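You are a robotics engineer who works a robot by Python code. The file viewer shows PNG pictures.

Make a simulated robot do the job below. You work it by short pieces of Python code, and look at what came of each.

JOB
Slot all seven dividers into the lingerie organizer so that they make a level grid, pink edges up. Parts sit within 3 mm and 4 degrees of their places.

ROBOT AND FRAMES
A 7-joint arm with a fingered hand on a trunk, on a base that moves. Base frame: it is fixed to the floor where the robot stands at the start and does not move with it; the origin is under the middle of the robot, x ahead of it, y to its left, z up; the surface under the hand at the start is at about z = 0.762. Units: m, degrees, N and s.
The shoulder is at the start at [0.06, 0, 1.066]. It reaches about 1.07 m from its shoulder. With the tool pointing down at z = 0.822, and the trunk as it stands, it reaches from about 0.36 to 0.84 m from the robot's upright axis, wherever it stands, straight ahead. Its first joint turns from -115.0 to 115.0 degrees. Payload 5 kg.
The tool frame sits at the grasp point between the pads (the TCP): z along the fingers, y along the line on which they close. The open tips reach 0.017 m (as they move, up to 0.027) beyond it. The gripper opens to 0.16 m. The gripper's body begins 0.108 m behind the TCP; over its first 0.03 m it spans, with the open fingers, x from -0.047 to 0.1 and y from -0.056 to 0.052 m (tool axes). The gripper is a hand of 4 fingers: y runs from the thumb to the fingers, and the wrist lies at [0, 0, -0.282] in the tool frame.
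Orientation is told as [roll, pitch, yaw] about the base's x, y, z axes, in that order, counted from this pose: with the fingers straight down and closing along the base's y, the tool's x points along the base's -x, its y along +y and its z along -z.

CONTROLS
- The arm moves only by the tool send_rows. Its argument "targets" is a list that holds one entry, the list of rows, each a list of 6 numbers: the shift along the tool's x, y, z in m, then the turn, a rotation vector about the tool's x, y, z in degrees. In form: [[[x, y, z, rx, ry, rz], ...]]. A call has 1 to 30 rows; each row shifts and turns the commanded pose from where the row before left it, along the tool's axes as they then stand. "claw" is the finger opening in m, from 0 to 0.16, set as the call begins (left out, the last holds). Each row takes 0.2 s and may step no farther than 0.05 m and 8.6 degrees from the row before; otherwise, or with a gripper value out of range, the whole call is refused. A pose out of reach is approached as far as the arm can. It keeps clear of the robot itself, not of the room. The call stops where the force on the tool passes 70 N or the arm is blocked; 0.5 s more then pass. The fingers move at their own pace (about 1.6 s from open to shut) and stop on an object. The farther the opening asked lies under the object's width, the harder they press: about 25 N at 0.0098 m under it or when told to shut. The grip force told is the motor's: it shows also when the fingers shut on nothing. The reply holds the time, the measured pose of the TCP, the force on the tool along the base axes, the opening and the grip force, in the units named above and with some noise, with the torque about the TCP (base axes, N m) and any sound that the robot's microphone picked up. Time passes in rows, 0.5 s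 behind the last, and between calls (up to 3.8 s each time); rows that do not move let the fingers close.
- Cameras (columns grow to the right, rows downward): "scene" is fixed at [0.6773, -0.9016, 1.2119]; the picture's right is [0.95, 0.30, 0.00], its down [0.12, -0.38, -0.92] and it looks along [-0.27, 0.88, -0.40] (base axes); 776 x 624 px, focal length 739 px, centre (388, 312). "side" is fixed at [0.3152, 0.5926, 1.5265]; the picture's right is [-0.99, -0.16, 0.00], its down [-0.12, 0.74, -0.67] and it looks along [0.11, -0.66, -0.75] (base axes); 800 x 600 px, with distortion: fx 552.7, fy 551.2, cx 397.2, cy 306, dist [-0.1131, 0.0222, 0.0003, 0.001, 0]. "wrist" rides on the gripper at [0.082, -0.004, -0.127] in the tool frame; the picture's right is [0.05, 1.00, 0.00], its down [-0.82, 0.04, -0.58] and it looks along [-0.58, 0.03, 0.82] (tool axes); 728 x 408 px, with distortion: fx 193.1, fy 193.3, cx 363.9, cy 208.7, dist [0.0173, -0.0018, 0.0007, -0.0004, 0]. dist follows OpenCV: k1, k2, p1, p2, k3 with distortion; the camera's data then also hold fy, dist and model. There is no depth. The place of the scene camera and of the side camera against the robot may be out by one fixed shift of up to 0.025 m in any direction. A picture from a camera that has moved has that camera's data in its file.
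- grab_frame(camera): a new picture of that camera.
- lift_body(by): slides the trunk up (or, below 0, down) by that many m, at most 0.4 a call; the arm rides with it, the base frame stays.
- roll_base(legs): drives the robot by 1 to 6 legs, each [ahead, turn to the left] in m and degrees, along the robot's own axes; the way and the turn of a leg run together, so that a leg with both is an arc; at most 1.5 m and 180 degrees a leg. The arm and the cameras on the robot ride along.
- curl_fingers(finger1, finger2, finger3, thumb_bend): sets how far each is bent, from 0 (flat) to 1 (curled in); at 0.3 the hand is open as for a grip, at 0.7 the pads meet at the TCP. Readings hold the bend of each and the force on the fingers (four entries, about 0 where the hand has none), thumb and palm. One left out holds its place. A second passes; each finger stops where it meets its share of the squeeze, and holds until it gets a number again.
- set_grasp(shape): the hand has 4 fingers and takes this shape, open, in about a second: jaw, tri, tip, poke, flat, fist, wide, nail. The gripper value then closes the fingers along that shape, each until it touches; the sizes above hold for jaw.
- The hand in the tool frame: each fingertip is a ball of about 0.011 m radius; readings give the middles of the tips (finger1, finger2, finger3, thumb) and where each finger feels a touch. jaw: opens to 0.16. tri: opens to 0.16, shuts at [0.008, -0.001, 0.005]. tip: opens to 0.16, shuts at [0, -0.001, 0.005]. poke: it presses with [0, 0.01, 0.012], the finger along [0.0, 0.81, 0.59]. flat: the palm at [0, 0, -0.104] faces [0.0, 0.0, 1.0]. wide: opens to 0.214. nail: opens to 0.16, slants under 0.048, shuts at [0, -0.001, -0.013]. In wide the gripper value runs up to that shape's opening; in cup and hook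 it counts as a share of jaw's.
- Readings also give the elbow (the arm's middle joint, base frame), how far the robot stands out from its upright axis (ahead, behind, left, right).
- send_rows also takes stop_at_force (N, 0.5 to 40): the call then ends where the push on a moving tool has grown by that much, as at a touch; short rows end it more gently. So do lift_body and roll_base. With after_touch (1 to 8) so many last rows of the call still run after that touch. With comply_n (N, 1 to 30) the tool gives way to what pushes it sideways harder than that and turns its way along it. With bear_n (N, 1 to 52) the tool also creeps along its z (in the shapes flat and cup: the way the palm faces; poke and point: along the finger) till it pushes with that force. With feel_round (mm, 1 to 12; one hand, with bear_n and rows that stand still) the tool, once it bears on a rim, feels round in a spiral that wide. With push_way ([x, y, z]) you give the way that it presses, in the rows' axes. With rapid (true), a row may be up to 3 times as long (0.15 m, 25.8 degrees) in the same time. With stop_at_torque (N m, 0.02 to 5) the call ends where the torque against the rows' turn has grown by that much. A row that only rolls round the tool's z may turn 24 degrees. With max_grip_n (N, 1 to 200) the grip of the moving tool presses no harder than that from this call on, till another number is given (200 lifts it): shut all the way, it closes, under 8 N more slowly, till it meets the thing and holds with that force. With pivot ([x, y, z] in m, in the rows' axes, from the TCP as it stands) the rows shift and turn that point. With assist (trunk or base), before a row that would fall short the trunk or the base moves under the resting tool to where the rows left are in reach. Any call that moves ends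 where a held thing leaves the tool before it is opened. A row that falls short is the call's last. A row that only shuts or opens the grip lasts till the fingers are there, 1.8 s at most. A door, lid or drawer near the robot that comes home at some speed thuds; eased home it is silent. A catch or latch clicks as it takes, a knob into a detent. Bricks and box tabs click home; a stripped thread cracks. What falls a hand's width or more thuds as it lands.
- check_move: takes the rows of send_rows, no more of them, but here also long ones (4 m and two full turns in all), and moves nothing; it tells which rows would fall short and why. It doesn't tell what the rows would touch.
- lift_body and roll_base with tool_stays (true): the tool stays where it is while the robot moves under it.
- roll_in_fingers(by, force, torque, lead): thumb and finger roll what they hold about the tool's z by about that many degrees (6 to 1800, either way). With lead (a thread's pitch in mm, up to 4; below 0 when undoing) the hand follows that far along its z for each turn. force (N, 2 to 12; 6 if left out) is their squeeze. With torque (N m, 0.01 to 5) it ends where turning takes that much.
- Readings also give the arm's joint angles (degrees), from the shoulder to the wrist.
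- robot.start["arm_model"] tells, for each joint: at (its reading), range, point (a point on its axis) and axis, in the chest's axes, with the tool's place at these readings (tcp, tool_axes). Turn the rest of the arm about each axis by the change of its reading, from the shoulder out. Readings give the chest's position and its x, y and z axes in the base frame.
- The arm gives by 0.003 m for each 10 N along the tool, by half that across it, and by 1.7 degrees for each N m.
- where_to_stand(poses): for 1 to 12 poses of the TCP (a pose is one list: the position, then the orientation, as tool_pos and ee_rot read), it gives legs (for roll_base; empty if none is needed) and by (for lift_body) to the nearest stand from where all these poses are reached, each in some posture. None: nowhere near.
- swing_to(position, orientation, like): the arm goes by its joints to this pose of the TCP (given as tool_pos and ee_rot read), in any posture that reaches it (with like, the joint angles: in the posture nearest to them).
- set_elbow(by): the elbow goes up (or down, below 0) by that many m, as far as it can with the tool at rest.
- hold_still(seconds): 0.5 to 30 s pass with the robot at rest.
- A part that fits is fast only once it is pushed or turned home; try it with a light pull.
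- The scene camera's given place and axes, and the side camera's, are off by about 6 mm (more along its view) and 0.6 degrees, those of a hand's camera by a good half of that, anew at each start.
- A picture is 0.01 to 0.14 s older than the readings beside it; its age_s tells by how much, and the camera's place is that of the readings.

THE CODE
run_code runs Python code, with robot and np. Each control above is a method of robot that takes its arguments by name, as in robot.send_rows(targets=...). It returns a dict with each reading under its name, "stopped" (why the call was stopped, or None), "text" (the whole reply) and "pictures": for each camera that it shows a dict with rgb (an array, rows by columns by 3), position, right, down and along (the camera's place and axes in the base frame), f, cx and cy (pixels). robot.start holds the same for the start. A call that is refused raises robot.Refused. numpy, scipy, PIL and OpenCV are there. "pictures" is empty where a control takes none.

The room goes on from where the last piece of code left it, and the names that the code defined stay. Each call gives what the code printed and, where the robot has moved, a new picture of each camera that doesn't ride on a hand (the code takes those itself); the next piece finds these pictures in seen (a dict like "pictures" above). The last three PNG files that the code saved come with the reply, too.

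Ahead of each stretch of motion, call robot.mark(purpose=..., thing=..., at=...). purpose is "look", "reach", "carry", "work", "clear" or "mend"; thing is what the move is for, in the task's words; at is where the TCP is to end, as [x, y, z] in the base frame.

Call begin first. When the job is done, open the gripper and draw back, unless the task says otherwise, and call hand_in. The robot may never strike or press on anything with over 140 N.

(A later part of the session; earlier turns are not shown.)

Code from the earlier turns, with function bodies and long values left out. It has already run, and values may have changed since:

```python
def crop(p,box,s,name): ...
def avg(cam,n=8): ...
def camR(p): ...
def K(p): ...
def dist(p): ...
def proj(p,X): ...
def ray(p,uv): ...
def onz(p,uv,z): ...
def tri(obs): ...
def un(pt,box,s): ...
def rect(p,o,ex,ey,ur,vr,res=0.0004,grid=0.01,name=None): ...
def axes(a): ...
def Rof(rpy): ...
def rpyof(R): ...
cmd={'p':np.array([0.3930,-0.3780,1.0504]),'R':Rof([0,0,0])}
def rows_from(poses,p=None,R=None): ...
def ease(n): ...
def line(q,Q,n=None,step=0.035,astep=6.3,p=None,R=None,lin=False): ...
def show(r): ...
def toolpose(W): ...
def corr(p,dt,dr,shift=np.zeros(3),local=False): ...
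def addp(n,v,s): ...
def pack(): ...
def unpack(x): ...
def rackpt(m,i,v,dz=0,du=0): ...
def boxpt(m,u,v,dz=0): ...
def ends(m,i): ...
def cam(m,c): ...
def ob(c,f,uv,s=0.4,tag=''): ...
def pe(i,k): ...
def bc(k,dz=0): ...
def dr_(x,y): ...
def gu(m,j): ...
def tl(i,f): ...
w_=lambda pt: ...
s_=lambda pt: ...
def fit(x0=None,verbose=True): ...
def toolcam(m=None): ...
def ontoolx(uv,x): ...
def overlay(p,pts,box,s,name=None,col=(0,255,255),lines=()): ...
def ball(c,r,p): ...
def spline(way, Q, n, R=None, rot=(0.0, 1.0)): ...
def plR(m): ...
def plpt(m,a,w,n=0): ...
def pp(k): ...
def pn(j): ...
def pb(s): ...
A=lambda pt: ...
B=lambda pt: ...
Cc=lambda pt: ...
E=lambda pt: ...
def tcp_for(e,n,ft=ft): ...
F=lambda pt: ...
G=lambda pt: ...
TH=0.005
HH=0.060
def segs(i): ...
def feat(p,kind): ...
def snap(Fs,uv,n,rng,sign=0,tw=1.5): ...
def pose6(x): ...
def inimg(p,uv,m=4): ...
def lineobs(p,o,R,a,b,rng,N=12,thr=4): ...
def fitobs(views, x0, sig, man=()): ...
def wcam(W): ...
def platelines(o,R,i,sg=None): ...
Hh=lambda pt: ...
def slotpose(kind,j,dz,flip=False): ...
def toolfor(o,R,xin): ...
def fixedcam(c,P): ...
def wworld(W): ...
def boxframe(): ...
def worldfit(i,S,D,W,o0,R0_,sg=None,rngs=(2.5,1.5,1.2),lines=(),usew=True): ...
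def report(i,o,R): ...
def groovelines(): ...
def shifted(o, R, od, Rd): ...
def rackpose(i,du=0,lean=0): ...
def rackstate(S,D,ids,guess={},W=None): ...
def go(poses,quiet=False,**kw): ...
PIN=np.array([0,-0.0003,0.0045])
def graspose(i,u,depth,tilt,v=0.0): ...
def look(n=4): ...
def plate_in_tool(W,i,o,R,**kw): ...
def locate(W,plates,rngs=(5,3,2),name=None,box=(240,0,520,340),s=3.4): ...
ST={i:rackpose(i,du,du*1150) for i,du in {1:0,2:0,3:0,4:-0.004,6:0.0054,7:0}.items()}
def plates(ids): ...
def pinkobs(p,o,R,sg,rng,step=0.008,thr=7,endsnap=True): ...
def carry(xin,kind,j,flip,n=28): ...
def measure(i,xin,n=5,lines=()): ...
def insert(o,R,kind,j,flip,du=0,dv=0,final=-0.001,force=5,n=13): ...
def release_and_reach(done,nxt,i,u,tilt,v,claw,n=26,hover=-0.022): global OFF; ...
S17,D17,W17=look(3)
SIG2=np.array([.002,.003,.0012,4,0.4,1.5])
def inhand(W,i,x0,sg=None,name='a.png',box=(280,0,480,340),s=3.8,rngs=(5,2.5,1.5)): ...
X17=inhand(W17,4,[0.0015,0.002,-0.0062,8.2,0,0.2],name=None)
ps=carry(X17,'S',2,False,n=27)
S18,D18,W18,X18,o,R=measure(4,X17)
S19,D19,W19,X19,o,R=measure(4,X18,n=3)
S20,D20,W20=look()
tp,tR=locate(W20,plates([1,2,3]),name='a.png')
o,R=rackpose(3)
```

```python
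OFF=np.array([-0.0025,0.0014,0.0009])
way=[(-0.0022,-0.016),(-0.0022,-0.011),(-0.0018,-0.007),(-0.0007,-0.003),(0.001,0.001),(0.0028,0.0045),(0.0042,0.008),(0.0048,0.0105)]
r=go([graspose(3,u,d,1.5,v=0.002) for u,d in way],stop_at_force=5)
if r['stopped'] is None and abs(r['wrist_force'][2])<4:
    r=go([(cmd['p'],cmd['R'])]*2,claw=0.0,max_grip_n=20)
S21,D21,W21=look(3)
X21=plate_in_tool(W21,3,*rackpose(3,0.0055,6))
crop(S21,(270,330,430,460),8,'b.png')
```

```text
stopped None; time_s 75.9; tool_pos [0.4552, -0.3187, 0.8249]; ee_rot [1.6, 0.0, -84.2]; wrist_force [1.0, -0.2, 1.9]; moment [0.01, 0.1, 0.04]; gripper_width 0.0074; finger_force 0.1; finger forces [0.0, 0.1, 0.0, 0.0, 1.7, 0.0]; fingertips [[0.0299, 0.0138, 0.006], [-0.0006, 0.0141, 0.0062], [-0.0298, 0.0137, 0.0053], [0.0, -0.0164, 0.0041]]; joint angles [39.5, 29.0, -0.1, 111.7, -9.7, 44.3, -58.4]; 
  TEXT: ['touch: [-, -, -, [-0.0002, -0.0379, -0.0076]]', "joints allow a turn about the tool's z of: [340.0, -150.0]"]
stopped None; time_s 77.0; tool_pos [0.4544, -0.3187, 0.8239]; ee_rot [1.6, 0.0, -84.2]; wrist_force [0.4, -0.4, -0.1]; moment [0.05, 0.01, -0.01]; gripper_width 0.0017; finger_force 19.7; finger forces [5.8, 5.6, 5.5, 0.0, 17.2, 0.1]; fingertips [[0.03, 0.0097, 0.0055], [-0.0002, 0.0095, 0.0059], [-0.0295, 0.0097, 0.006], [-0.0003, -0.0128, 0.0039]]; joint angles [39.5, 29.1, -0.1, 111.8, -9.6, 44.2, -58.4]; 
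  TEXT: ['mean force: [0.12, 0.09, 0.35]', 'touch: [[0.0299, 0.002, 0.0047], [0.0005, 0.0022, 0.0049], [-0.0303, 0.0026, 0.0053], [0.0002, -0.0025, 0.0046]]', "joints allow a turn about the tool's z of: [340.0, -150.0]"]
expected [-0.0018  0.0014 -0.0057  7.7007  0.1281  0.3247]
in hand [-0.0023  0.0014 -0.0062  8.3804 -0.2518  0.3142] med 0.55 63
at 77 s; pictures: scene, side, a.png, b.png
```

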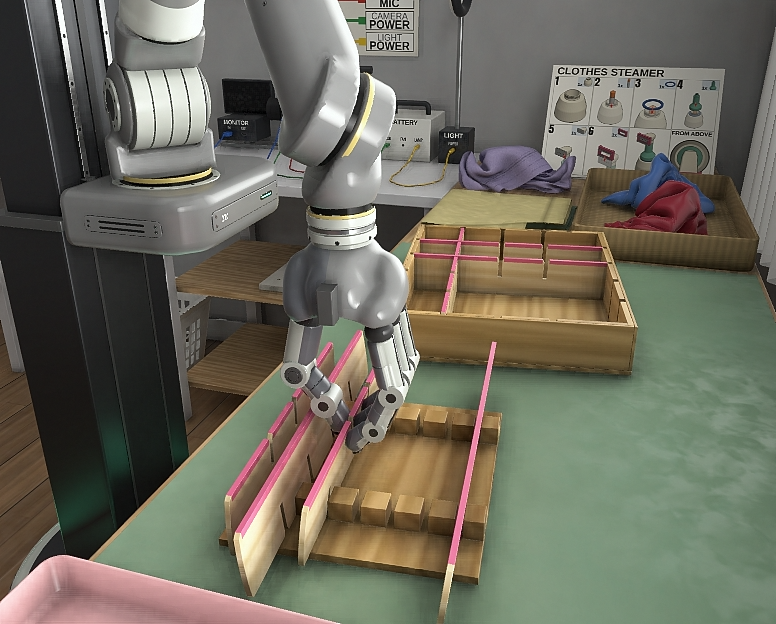

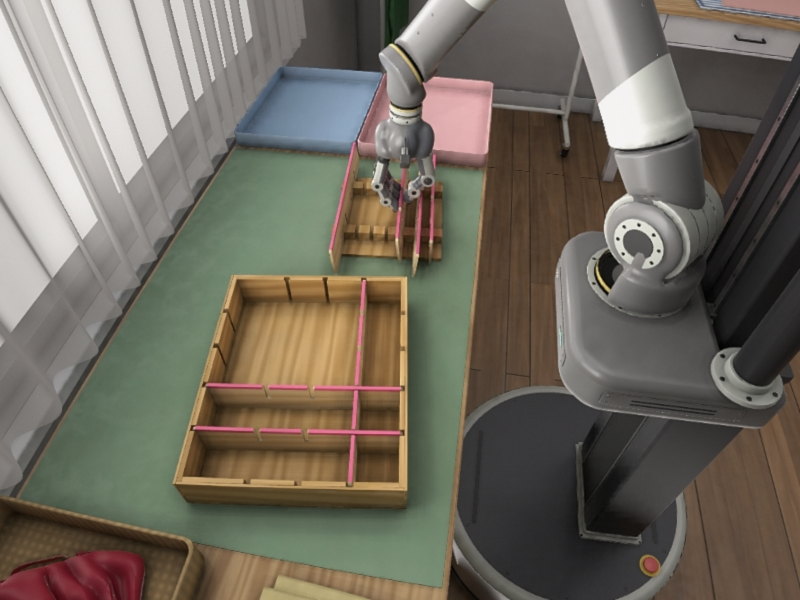

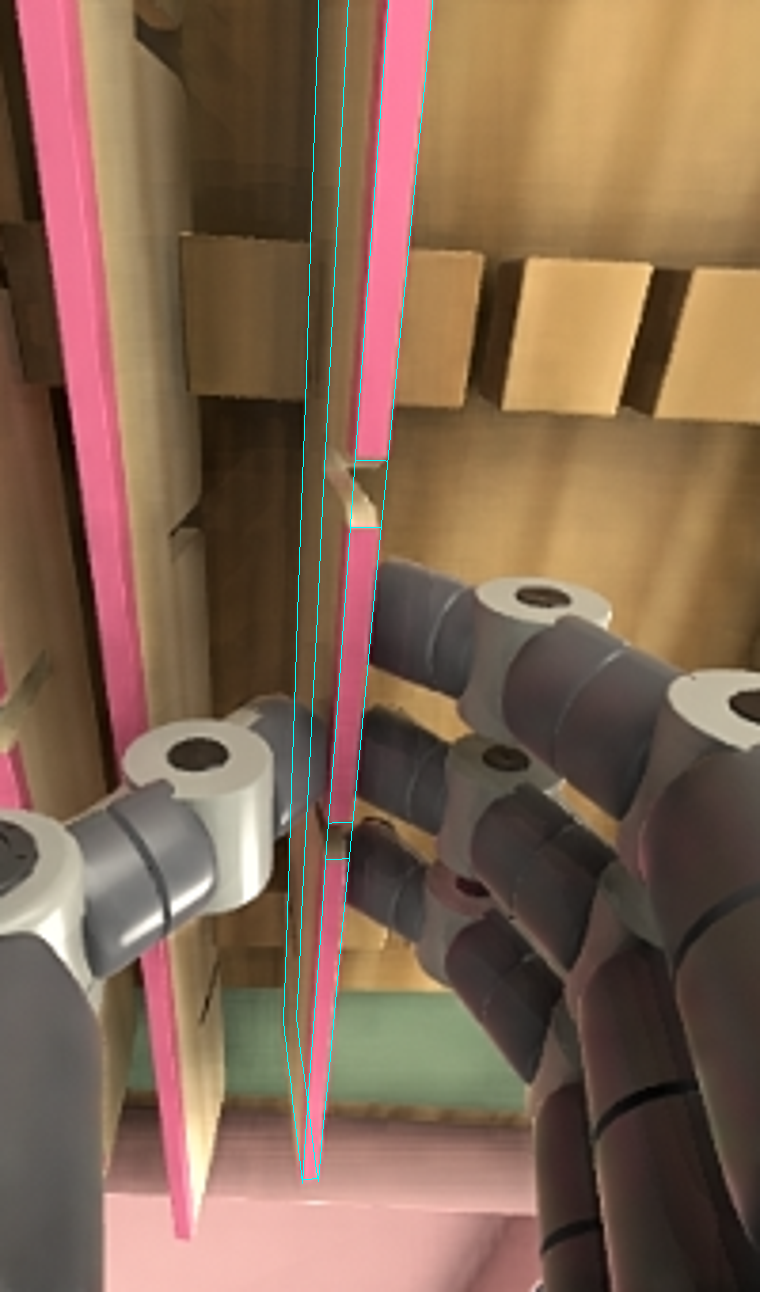

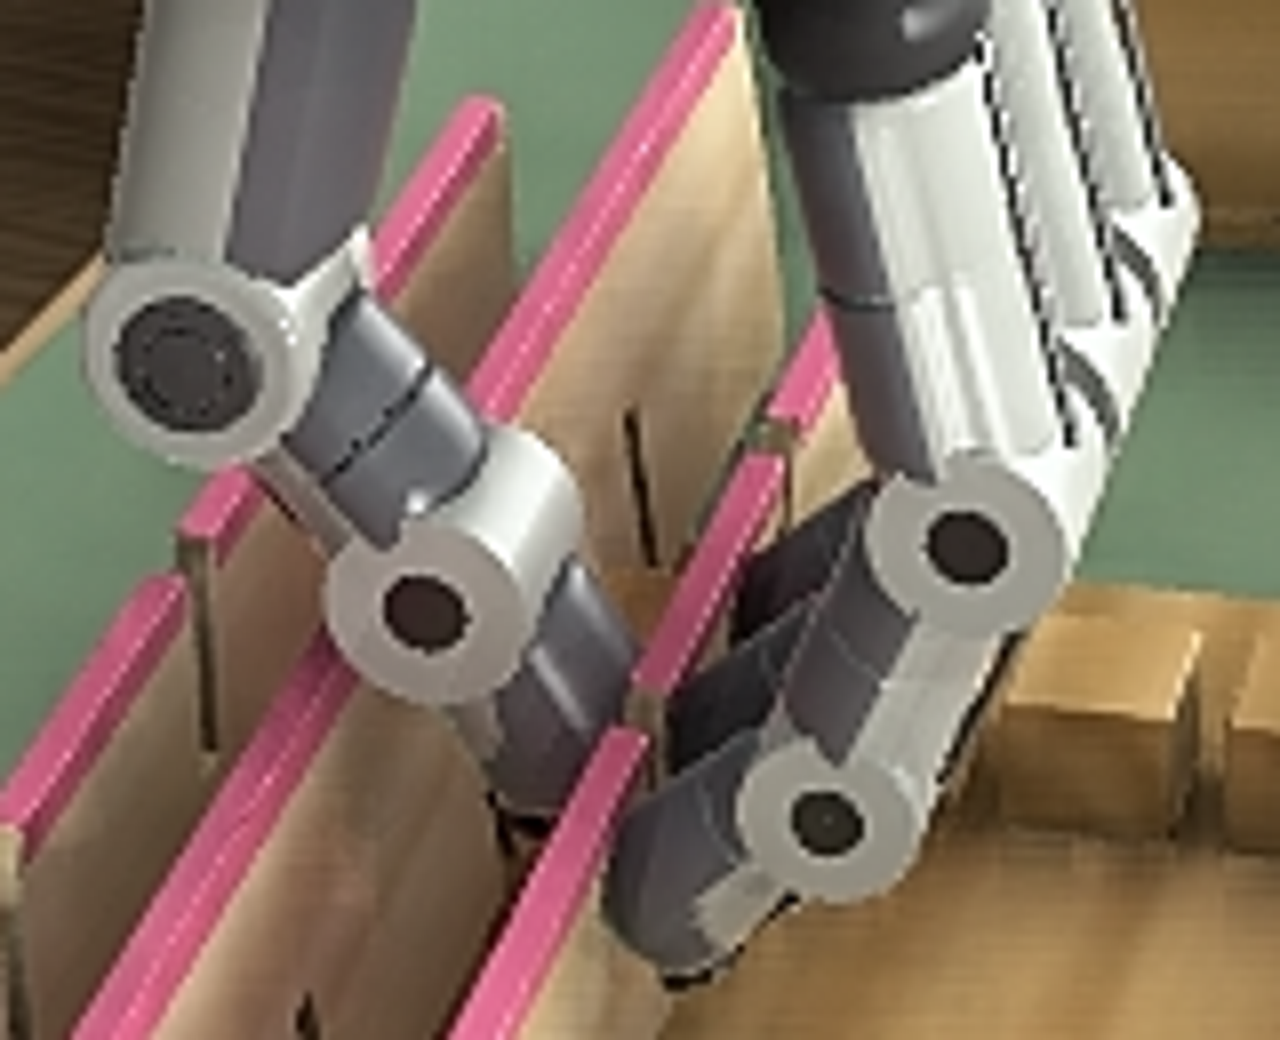

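```python
OFFB=np.array([-0.002,0.0008,0.001])
ps=carry(X21,'S',1,True,n=26)
robot.mark(purpose='carry',thing='third short divider',at=[float(v) for v in ps[-1][0]-[0,0,0.072]])
r=go(ps)
S22,D22,W22,X22,o,R=measure(3,X21)
overlay(fixedcam('S',S22),[],(385,190,645,330),5.6,'a.png',lines=platelines(o,R,3))
overlay(fixedcam('D',D22),[],(180,280,420,420),6,'b.png',lines=platelines(o,R,3)+groovelines())
overlay(wworld(W22),[],(260,0,480,340),3.5,'c.png',lines=groovelines())
```

```text
low end over rim (mm): [-52, -42, -31, -16, 0, 18, 31, 31, 31, 30, 30, 29, 29, 29, 29, 29, 29, 29, 30, 30, 31, 29, 24, 19, 15, 12]
side way (mm): [0, 0, 0, 0, 0, 3, 19, 42, 67] turn [0, 0, 0, 0, 0, 0, 2, 6, 10]
every row is in reach [   8.3811    0.2279 -171.0434]
stopped None; time_s 82.7; tool_pos [0.5402, 0.0994, 0.8944]; ee_rot [8.3, 0.0, -171.1]; wrist_force [-1.2, -0.3, -0.4]; moment [0.0, -0.01, 0.02]; gripper_width 0.0017; finger_force 20.1; finger forces [5.7, 5.6, 5.9, 0.1, 17.2, 0.0]; fingertips [[0.03, 0.0097, 0.0055], [-0.0002, 0.0095, 0.0059], [-0.0295, 0.0097, 0.006], [0.0003, -0.0134, 0.0032]]; joint angles [-18.1, 21.6, -1.8, 111.2, -25.3, 56.8, 89.2]; 
  TEXT: ['touch: [[0.0301, 0.0028, 0.0056], [0.0004, 0.0018, 0.0041], [-0.0295, 0.0025, 0.0054], [0.0003, -0.0029, 0.0052]]', "joints allow a turn about the tool's z of: [190.0, -280.0]"]
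in hand [-0.0021  0.0011 -0.0068  7.4321 -0.2067  0.1215] med 0.2 62
by wrist
top [array([-144.7,  -37.2,   71. ]), array([  0.9, -36.8,  70.7]), array([146.5, -36.4,  70.3])]
bot [array([-144.8,  -38.2,   11. ]), array([  0.8, -37.8,  10.7]), array([146.3, -37.4,  10.4])]
world fit [ 0.0003  0.0011 -0.0002 -0.0252  0.1215 -0.0308 -0.0004  0.0011  0.    ] [32, 39, 62] med 0.23
top [array([-144.3,  -38.4,   70.9]), array([  1.2, -37.9,  70.9]), array([146.8, -37.4,  70.9])]
bot [array([-144.4,  -39.4,   10.9]), array([  1.2, -38.9,  10.9]), array([146.8, -38.4,  10.9])]
at 83 s; pictures: scene, side, a.png, b.png, c.png
```

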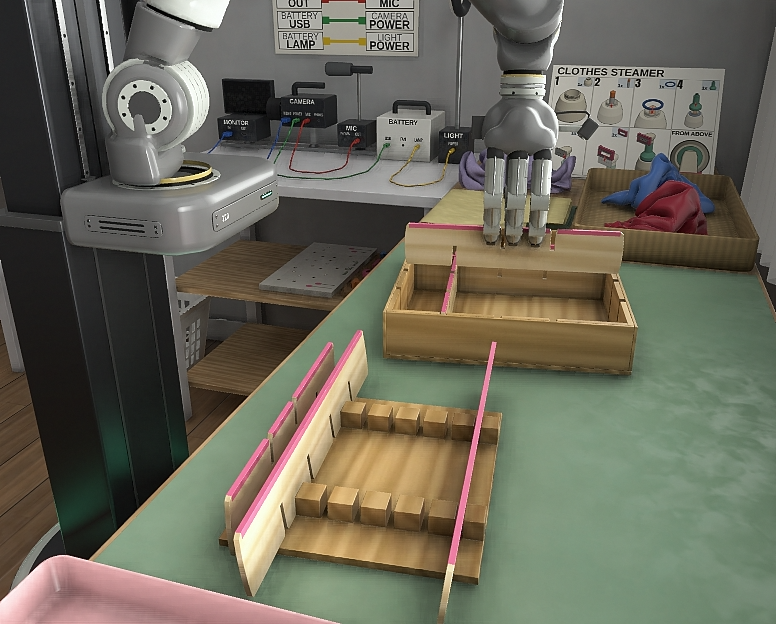

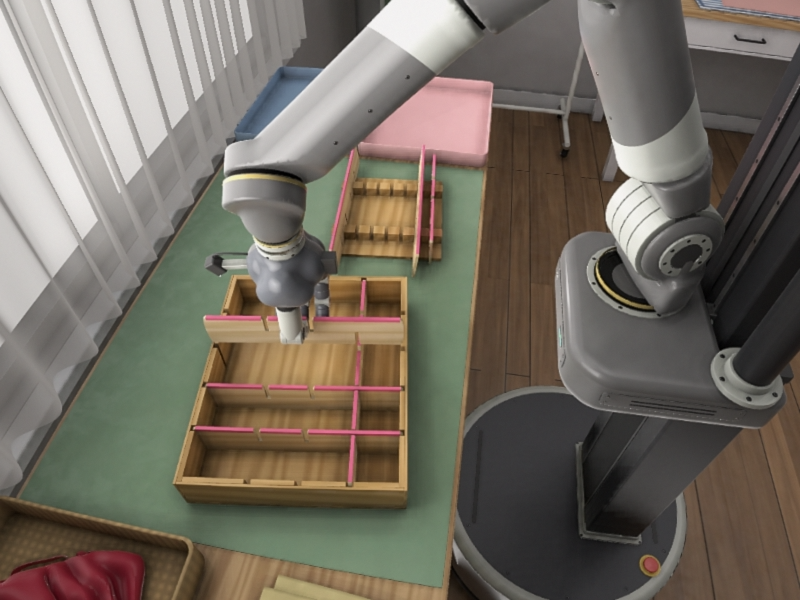

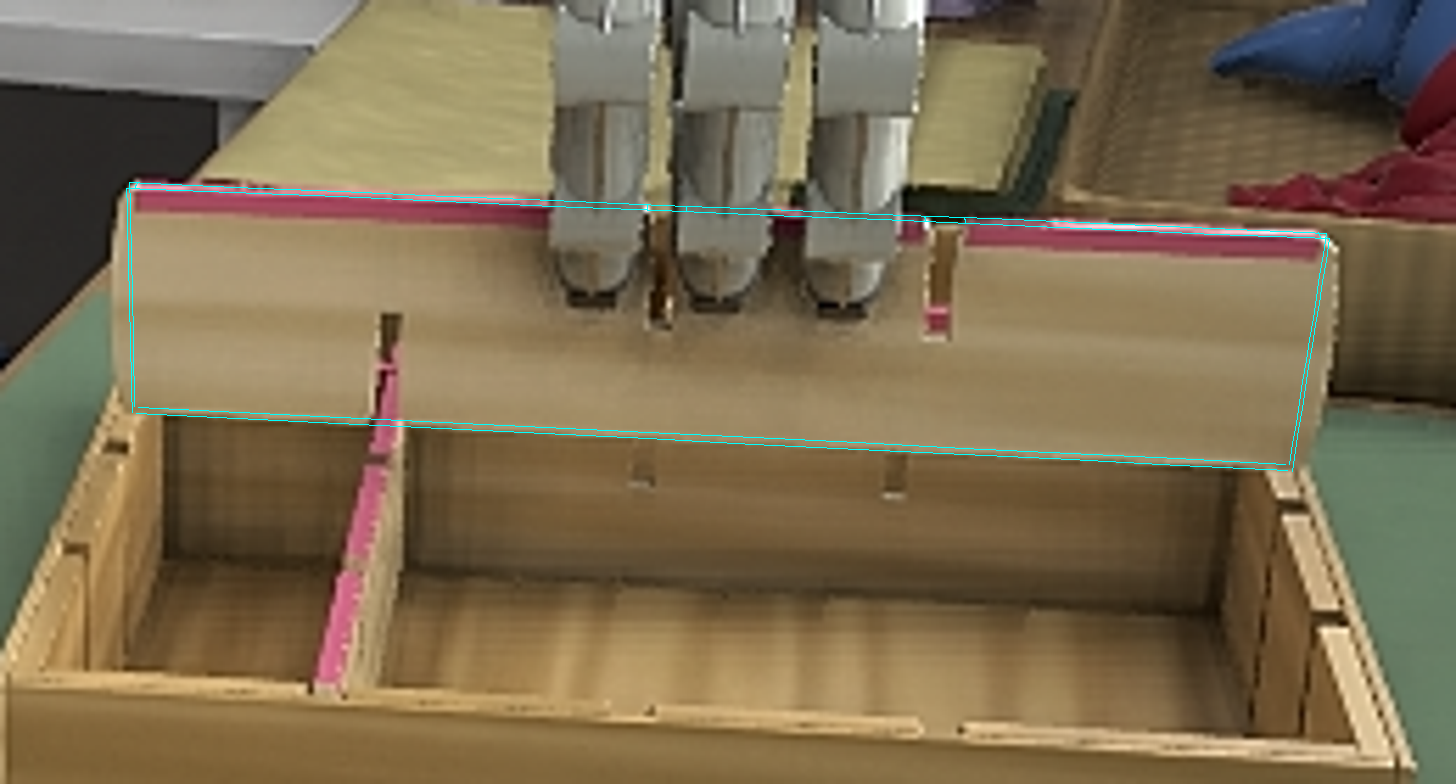

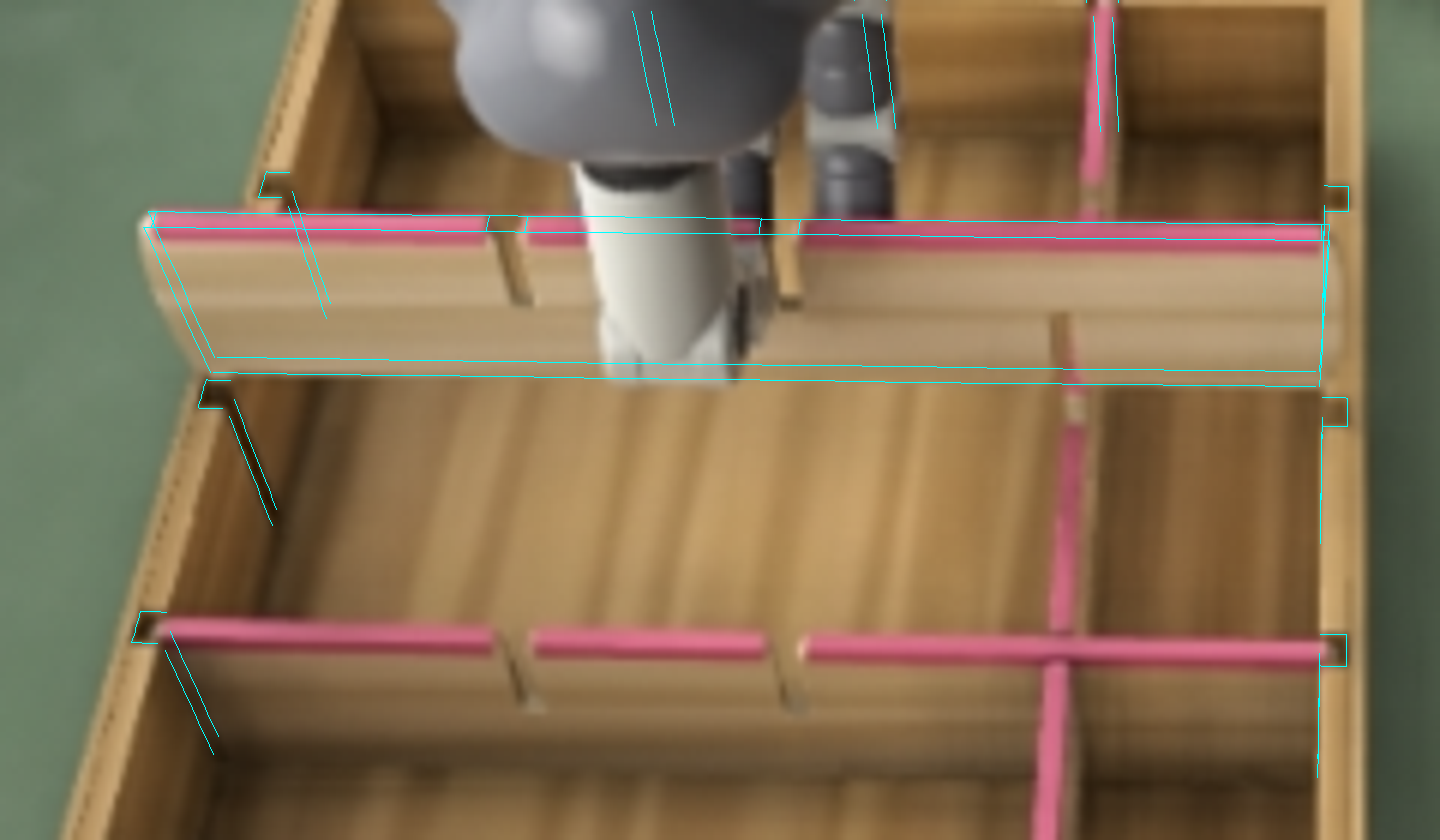

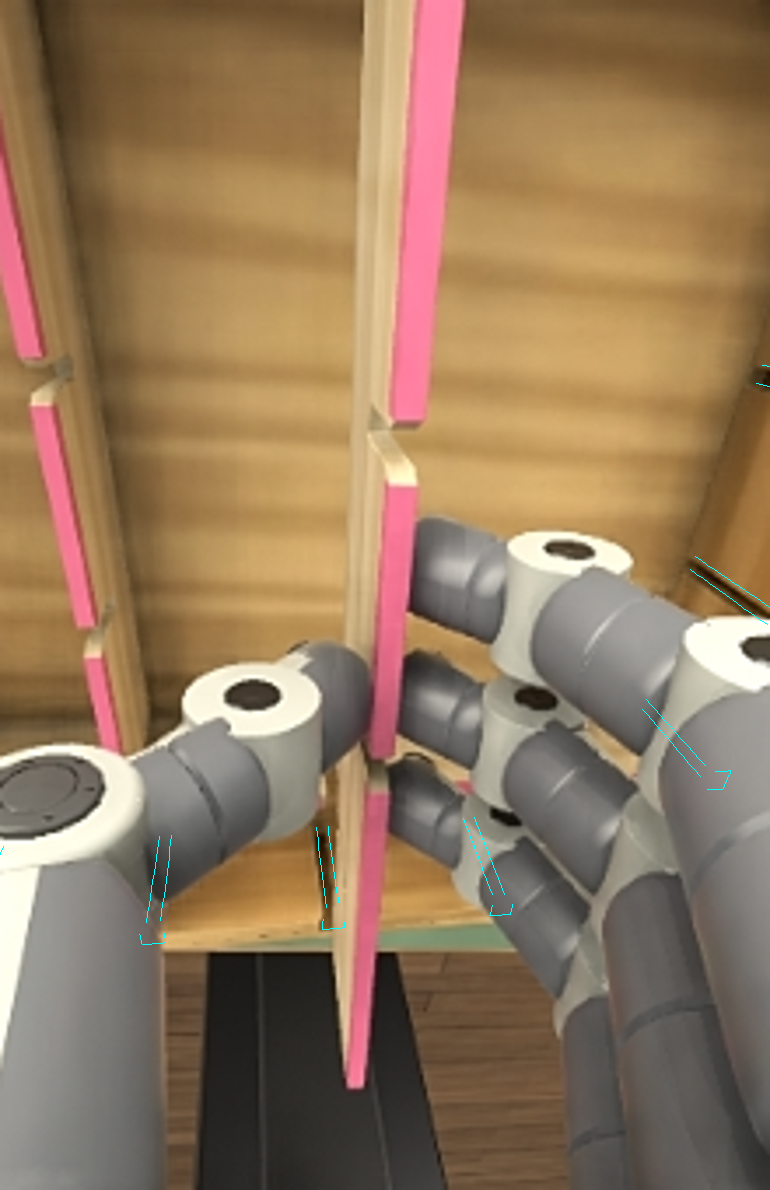

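```python
r=insert(o,R,'S',1,True,du=-0.0002,dv=-0.0004)
S23,D23,W23,X23,o,R=measure(3,X22,n=3)
RS=rackstate(S23,D23,[1,2],{2:-0.0055})
crop(S23,(385,200,645,340),5.5,'a.png');crop(D23,(170,280,420,510),5,'b.png')
```

```text
stopped stopped in row 15: the force on the tool changed by as much as was asked; the commanded pose now lies on the row's line, as far along as the tool got; time_s 86.6; tool_pos [0.5407, 0.0997, 0.824]; ee_rot [7.7, 0.0, -171.1]; wrist_force [-1.6, -0.6, 0.2]; moment [0.02, 0.05, -0.04]; gripper_width 0.0022; finger_force 19.9; finger forces [6.5, 6.0, 5.6, 0.0, 18.7, 0.0]; fingertips [[0.03, 0.0097, 0.0055], [-0.0002, 0.0095, 0.0059], [-0.0295, 0.0097, 0.006], [0.0003, -0.0134, 0.0032]]; joint angles [-16.5, 28.6, -0.3, 113.2, -23.9, 46.3, 94.5]; 
  TEXT: ['touch: [[0.0302, 0.0023, 0.0056], [-0.0004, 0.0016, 0.0053], [-0.0297, 0.0013, 0.0045], [-0.0005, -0.0027, 0.0053]]', "joints allow a turn about the tool's z of: [170.0, -290.0]", "stopped in row 15: the force on the tool changed by as much as was asked; the commanded pose now lies on the row's line, as far along as the tool got"]
in hand [-0.002   0.0012 -0.0073  7.4894 -0.1943  0.2289] med 0.28 65
by wrist
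top [array([-145.9,  -38.4,    1.7]), array([ -0.3, -38.1,   1. ]), array([145.3, -37.8,   0.2])]
bot [array([-146.2,  -38.7,  -58.3]), array([ -0.6, -38.4, -59. ]), array([145. , -38.1, -59.8])]
world fit [ 0.0002 -0.0003  0.0005 -0.0006  0.366  -0.0489 -0.     -0.0002  0.0009] [23, 39, 65] med 0.25
top [array([-145.7,  -38.2,    0.3]), array([ -0.1, -37.8,   0.5]), array([145.5, -37.4,   0.6])]
bot [array([-145.6,  -38.5,  -59.7]), array([ -0. , -38.1, -59.5]), array([145.6, -37.7, -59.4])]
world fit [  0.0003  -0.0012   0.0004 -23.3181  -0.0202   0.1414   0.       0.       0.    ] [44, 43] med 0.14
1 [array([-145.3,   -1.6,    0.5]), array([ 0.3, -1.2,  0.4]), array([145.9,  -0.8,   0.4])]
world fit [  0.0004  -0.0012   0.0011 -14.9657  -0.0457   0.1307   0.       0.       0.    ] [62, 57] med 0.19
2 [array([-185.1,   -7. ,    1.1]), array([ 0.4, -6.6,  1.2]), array([185.9,  -6.1,   1.2])]
at 87 s; pictures: scene, side, a.png, b.png
```

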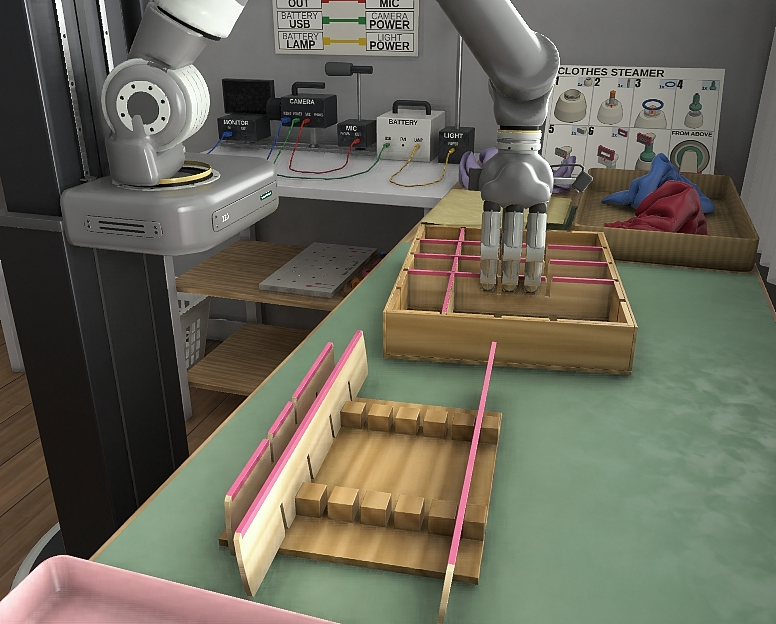

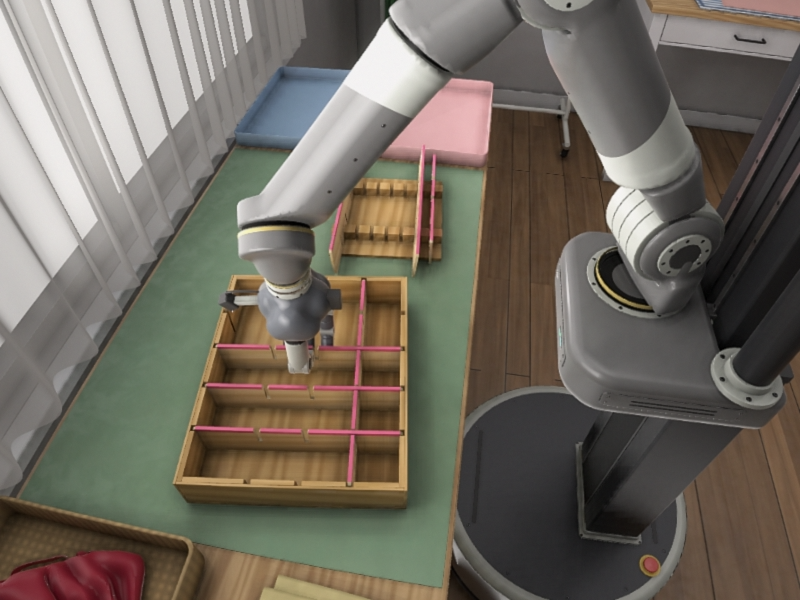

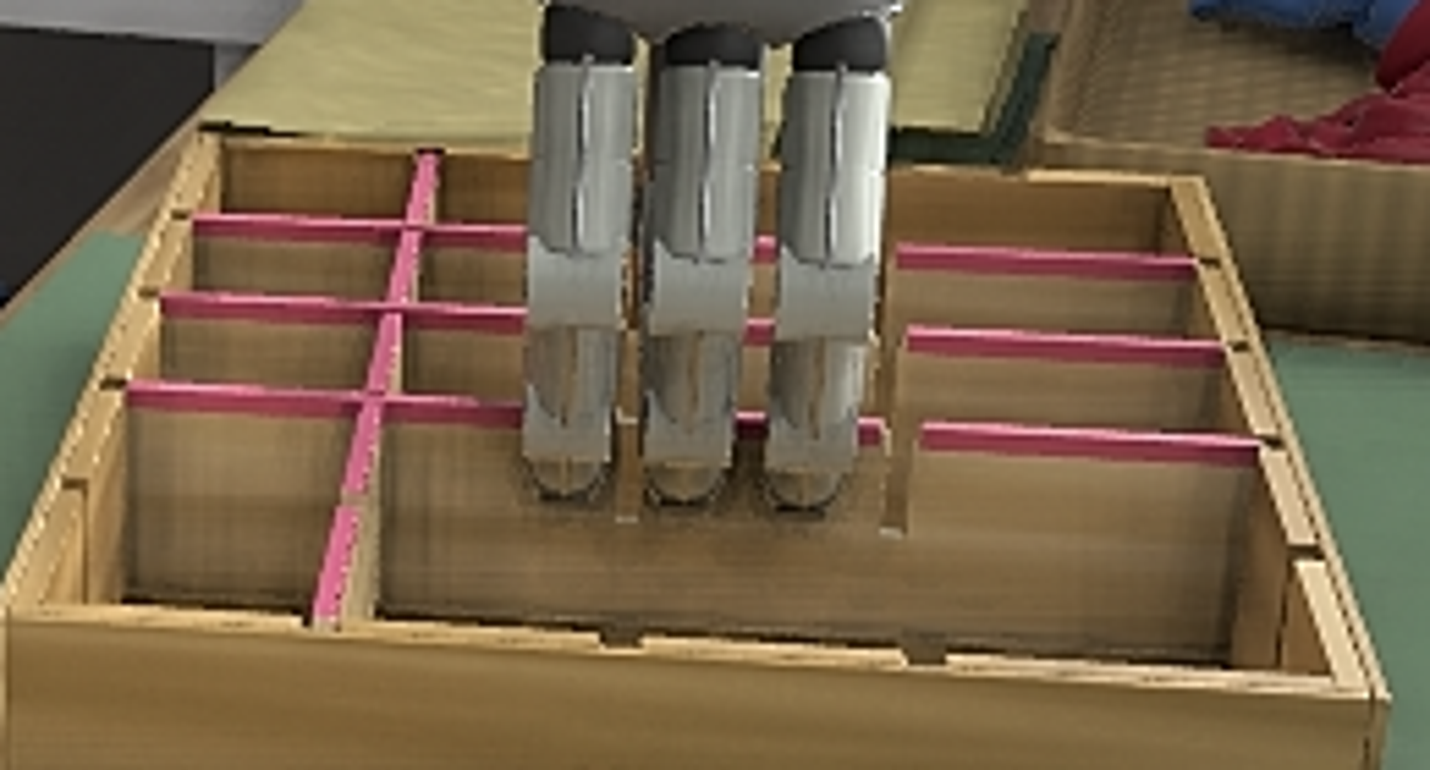

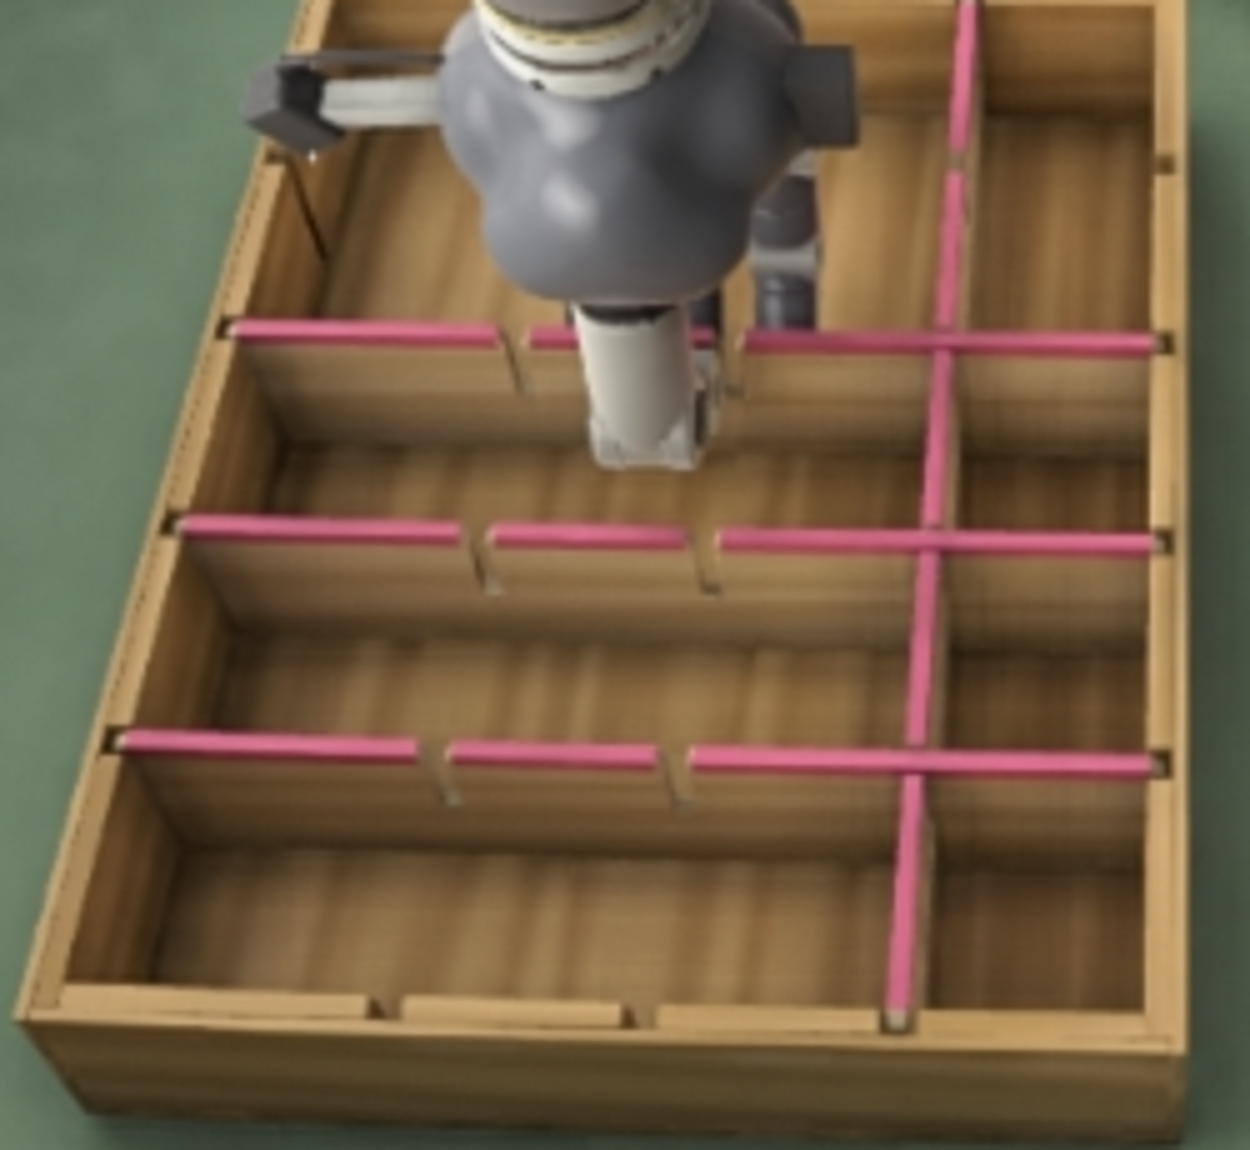

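```python
ST[2]=rackpose(2,-0.0057,-6.3)
r=release_and_reach('third short divider','fourth short divider',1,-0.0015,12,-0.002,0.007,n=24)
S24,D24,W24=look()
tp,tR=locate(W24,plates([1,2,7]),name='a.png')
o,R=rackpose(1);print('pinch in rack',R.T@(tp+tR@PIN-o))
```

```text
stopped None; time_s 93.2; tool_pos [0.3905, -0.3311, 0.8558]; ee_rot [12.1, -0.2, -84.1]; wrist_force [1.1, -0.1, -0.4]; moment [0.0, -0.03, 0.01]; gripper_width 0.0071; finger_force 0.0; finger forces [0.1, 0.0, 0.0, 0.0, 0.0, 0.0]; fingertips [[0.0299, 0.0135, 0.0059], [0.0004, 0.0138, 0.0061], [-0.0301, 0.0149, 0.0061], [-0.0006, -0.0154, 0.0037]]; joint angles [49.9, 18.8, -1.2, 123.8, 10.1, 37.3, -82.8]; 
  TEXT: ["joints allow a turn about the tool's z of: [360.0, -150.0]"]
locate [ 0.0003  0.0002  0.0009 -0.284   0.2051 -0.0496] 122 ends 6 med 0.21 cmd-tool [-0.004   0.0029  0.0016] [0.3653 0.0483 0.3398]
pinch in rack [-0.0046 -0.     -0.021 ]
at 93 s; pictures: scene, side, a.png
```

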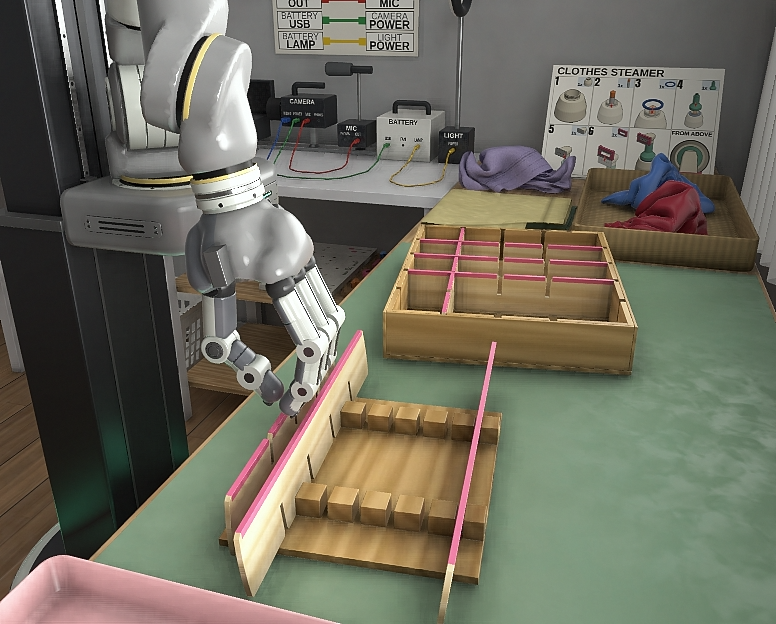

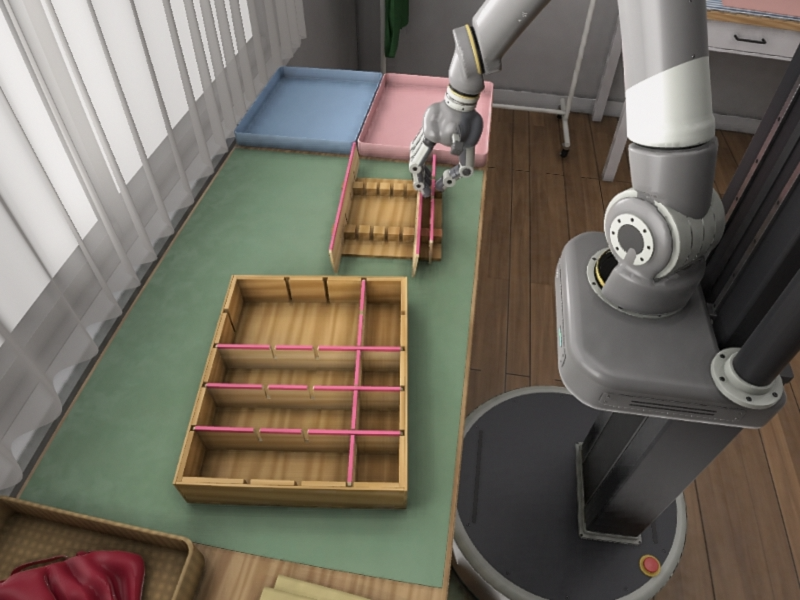

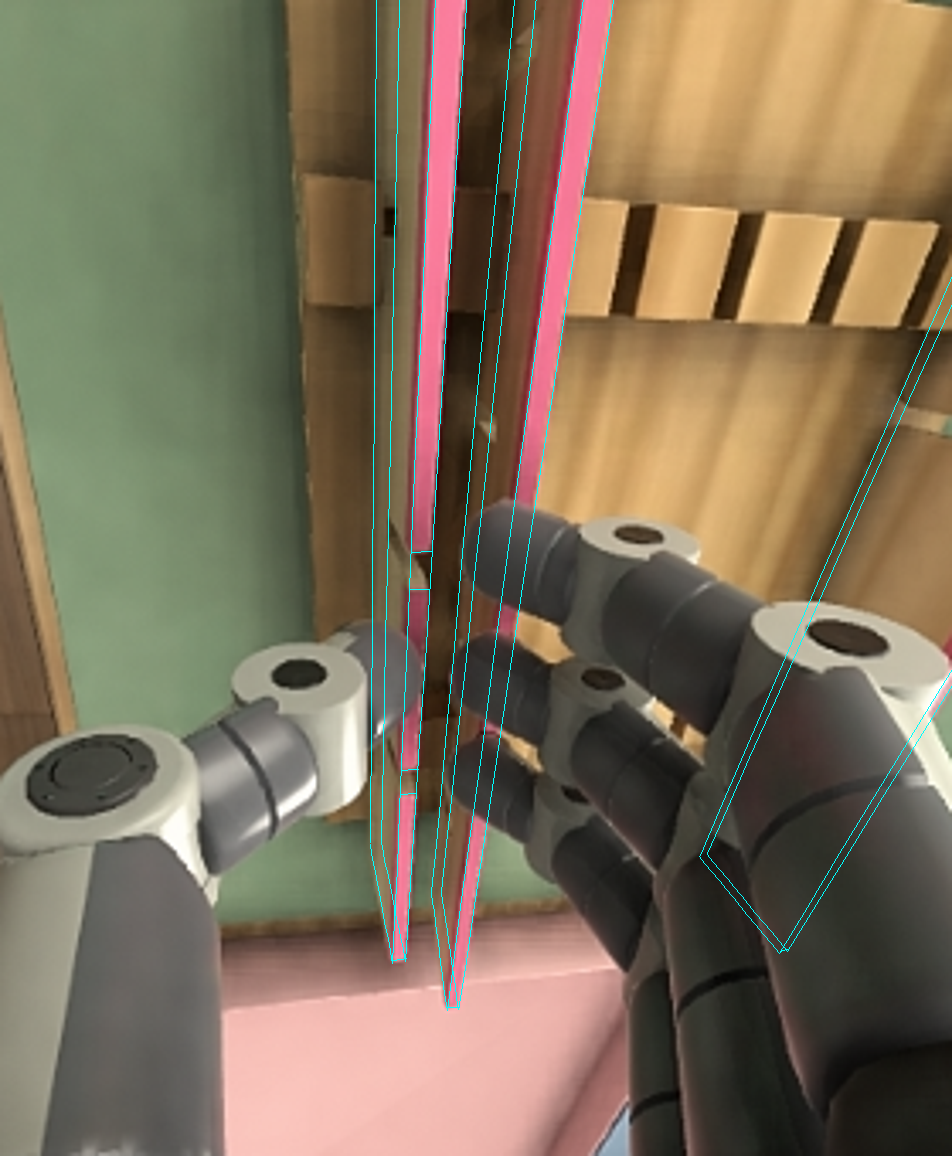

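```python
OFF=np.array([-0.004,0.0025,0.001])
way=[(-0.001,-0.016),(-0.0015,-0.011),(-0.0017,-0.007),(-0.0018,-0.003),(-0.002,0.001),(-0.0024,0.005),(-0.0028,0.0085),(-0.003,0.0115)]
r=go([graspose(1,u,d,12,v=-0.002) for u,d in way],stop_at_force=5)
if r['stopped'] is None and abs(r['wrist_force'][2])<4:
    r=go([(cmd['p'],cmd['R'])]*2,claw=0.0,max_grip_n=20)
S25,D25,W25=look(3)
X25=plate_in_tool(W25,1,*rackpose(1,-0.0045,-5))
crop(S25,(190,330,350,460),8,'b.png')
```

```text
stopped None; time_s 95.2; tool_pos [0.3887, -0.3296, 0.8236]; ee_rot [12.0, -0.3, -84.2]; wrist_force [-0.6, 0.8, 1.1]; moment [-0.01, -0.03, 0.0]; gripper_width 0.0071; finger_force 0.0; finger forces [0.1, 0.1, 0.0, 0.1, 0.1, 0.0]; fingertips [[0.0299, 0.0135, 0.0059], [0.0004, 0.0138, 0.0061], [-0.0303, 0.0139, 0.006], [-0.0006, -0.0154, 0.0037]]; joint angles [51.2, 22.2, 0.1, 125.1, 13.7, 31.9, -84.1]; 
  TEXT: ["joints allow a turn about the tool's z of: [360.0, -150.0]"]
stopped None; time_s 96.2; tool_pos [0.3886, -0.3295, 0.8235]; ee_rot [12.0, -0.2, -84.2]; wrist_force [-0.3, -0.3, -0.9]; moment [0.02, 0.03, -0.05]; gripper_width 0.001; finger_force 20.4; finger forces [6.2, 6.4, 5.0, 0.0, 17.9, 0.1]; fingertips [[0.0296, 0.0104, 0.0062], [0.0001, 0.01, 0.0058], [-0.0299, 0.0108, 0.0056], [0.0001, -0.0122, 0.0039]]; joint angles [51.2, 22.3, 0.0, 125.1, 13.7, 31.9, -84.1]; 
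  TEXT: ['mean force: [-0.2, -0.06, 0.59]', 'touch: [[0.0304, 0.0018, 0.0047], [0.0006, 0.0009, 0.0049], [-0.0302, 0.0025, 0.0056], [0.0003, -0.0035, 0.0051]]', "joints allow a turn about the tool's z of: [360.0, -150.0]"]
expected [ 0.0022 -0.0008 -0.0064  7.0239  0.3258  0.223 ]
in hand [ 0.0018  0.0017 -0.0068  6.0403 -0.0295  0.0322] med 0.29 63
at 96 s; pictures: scene, side, a.png, b.png
```

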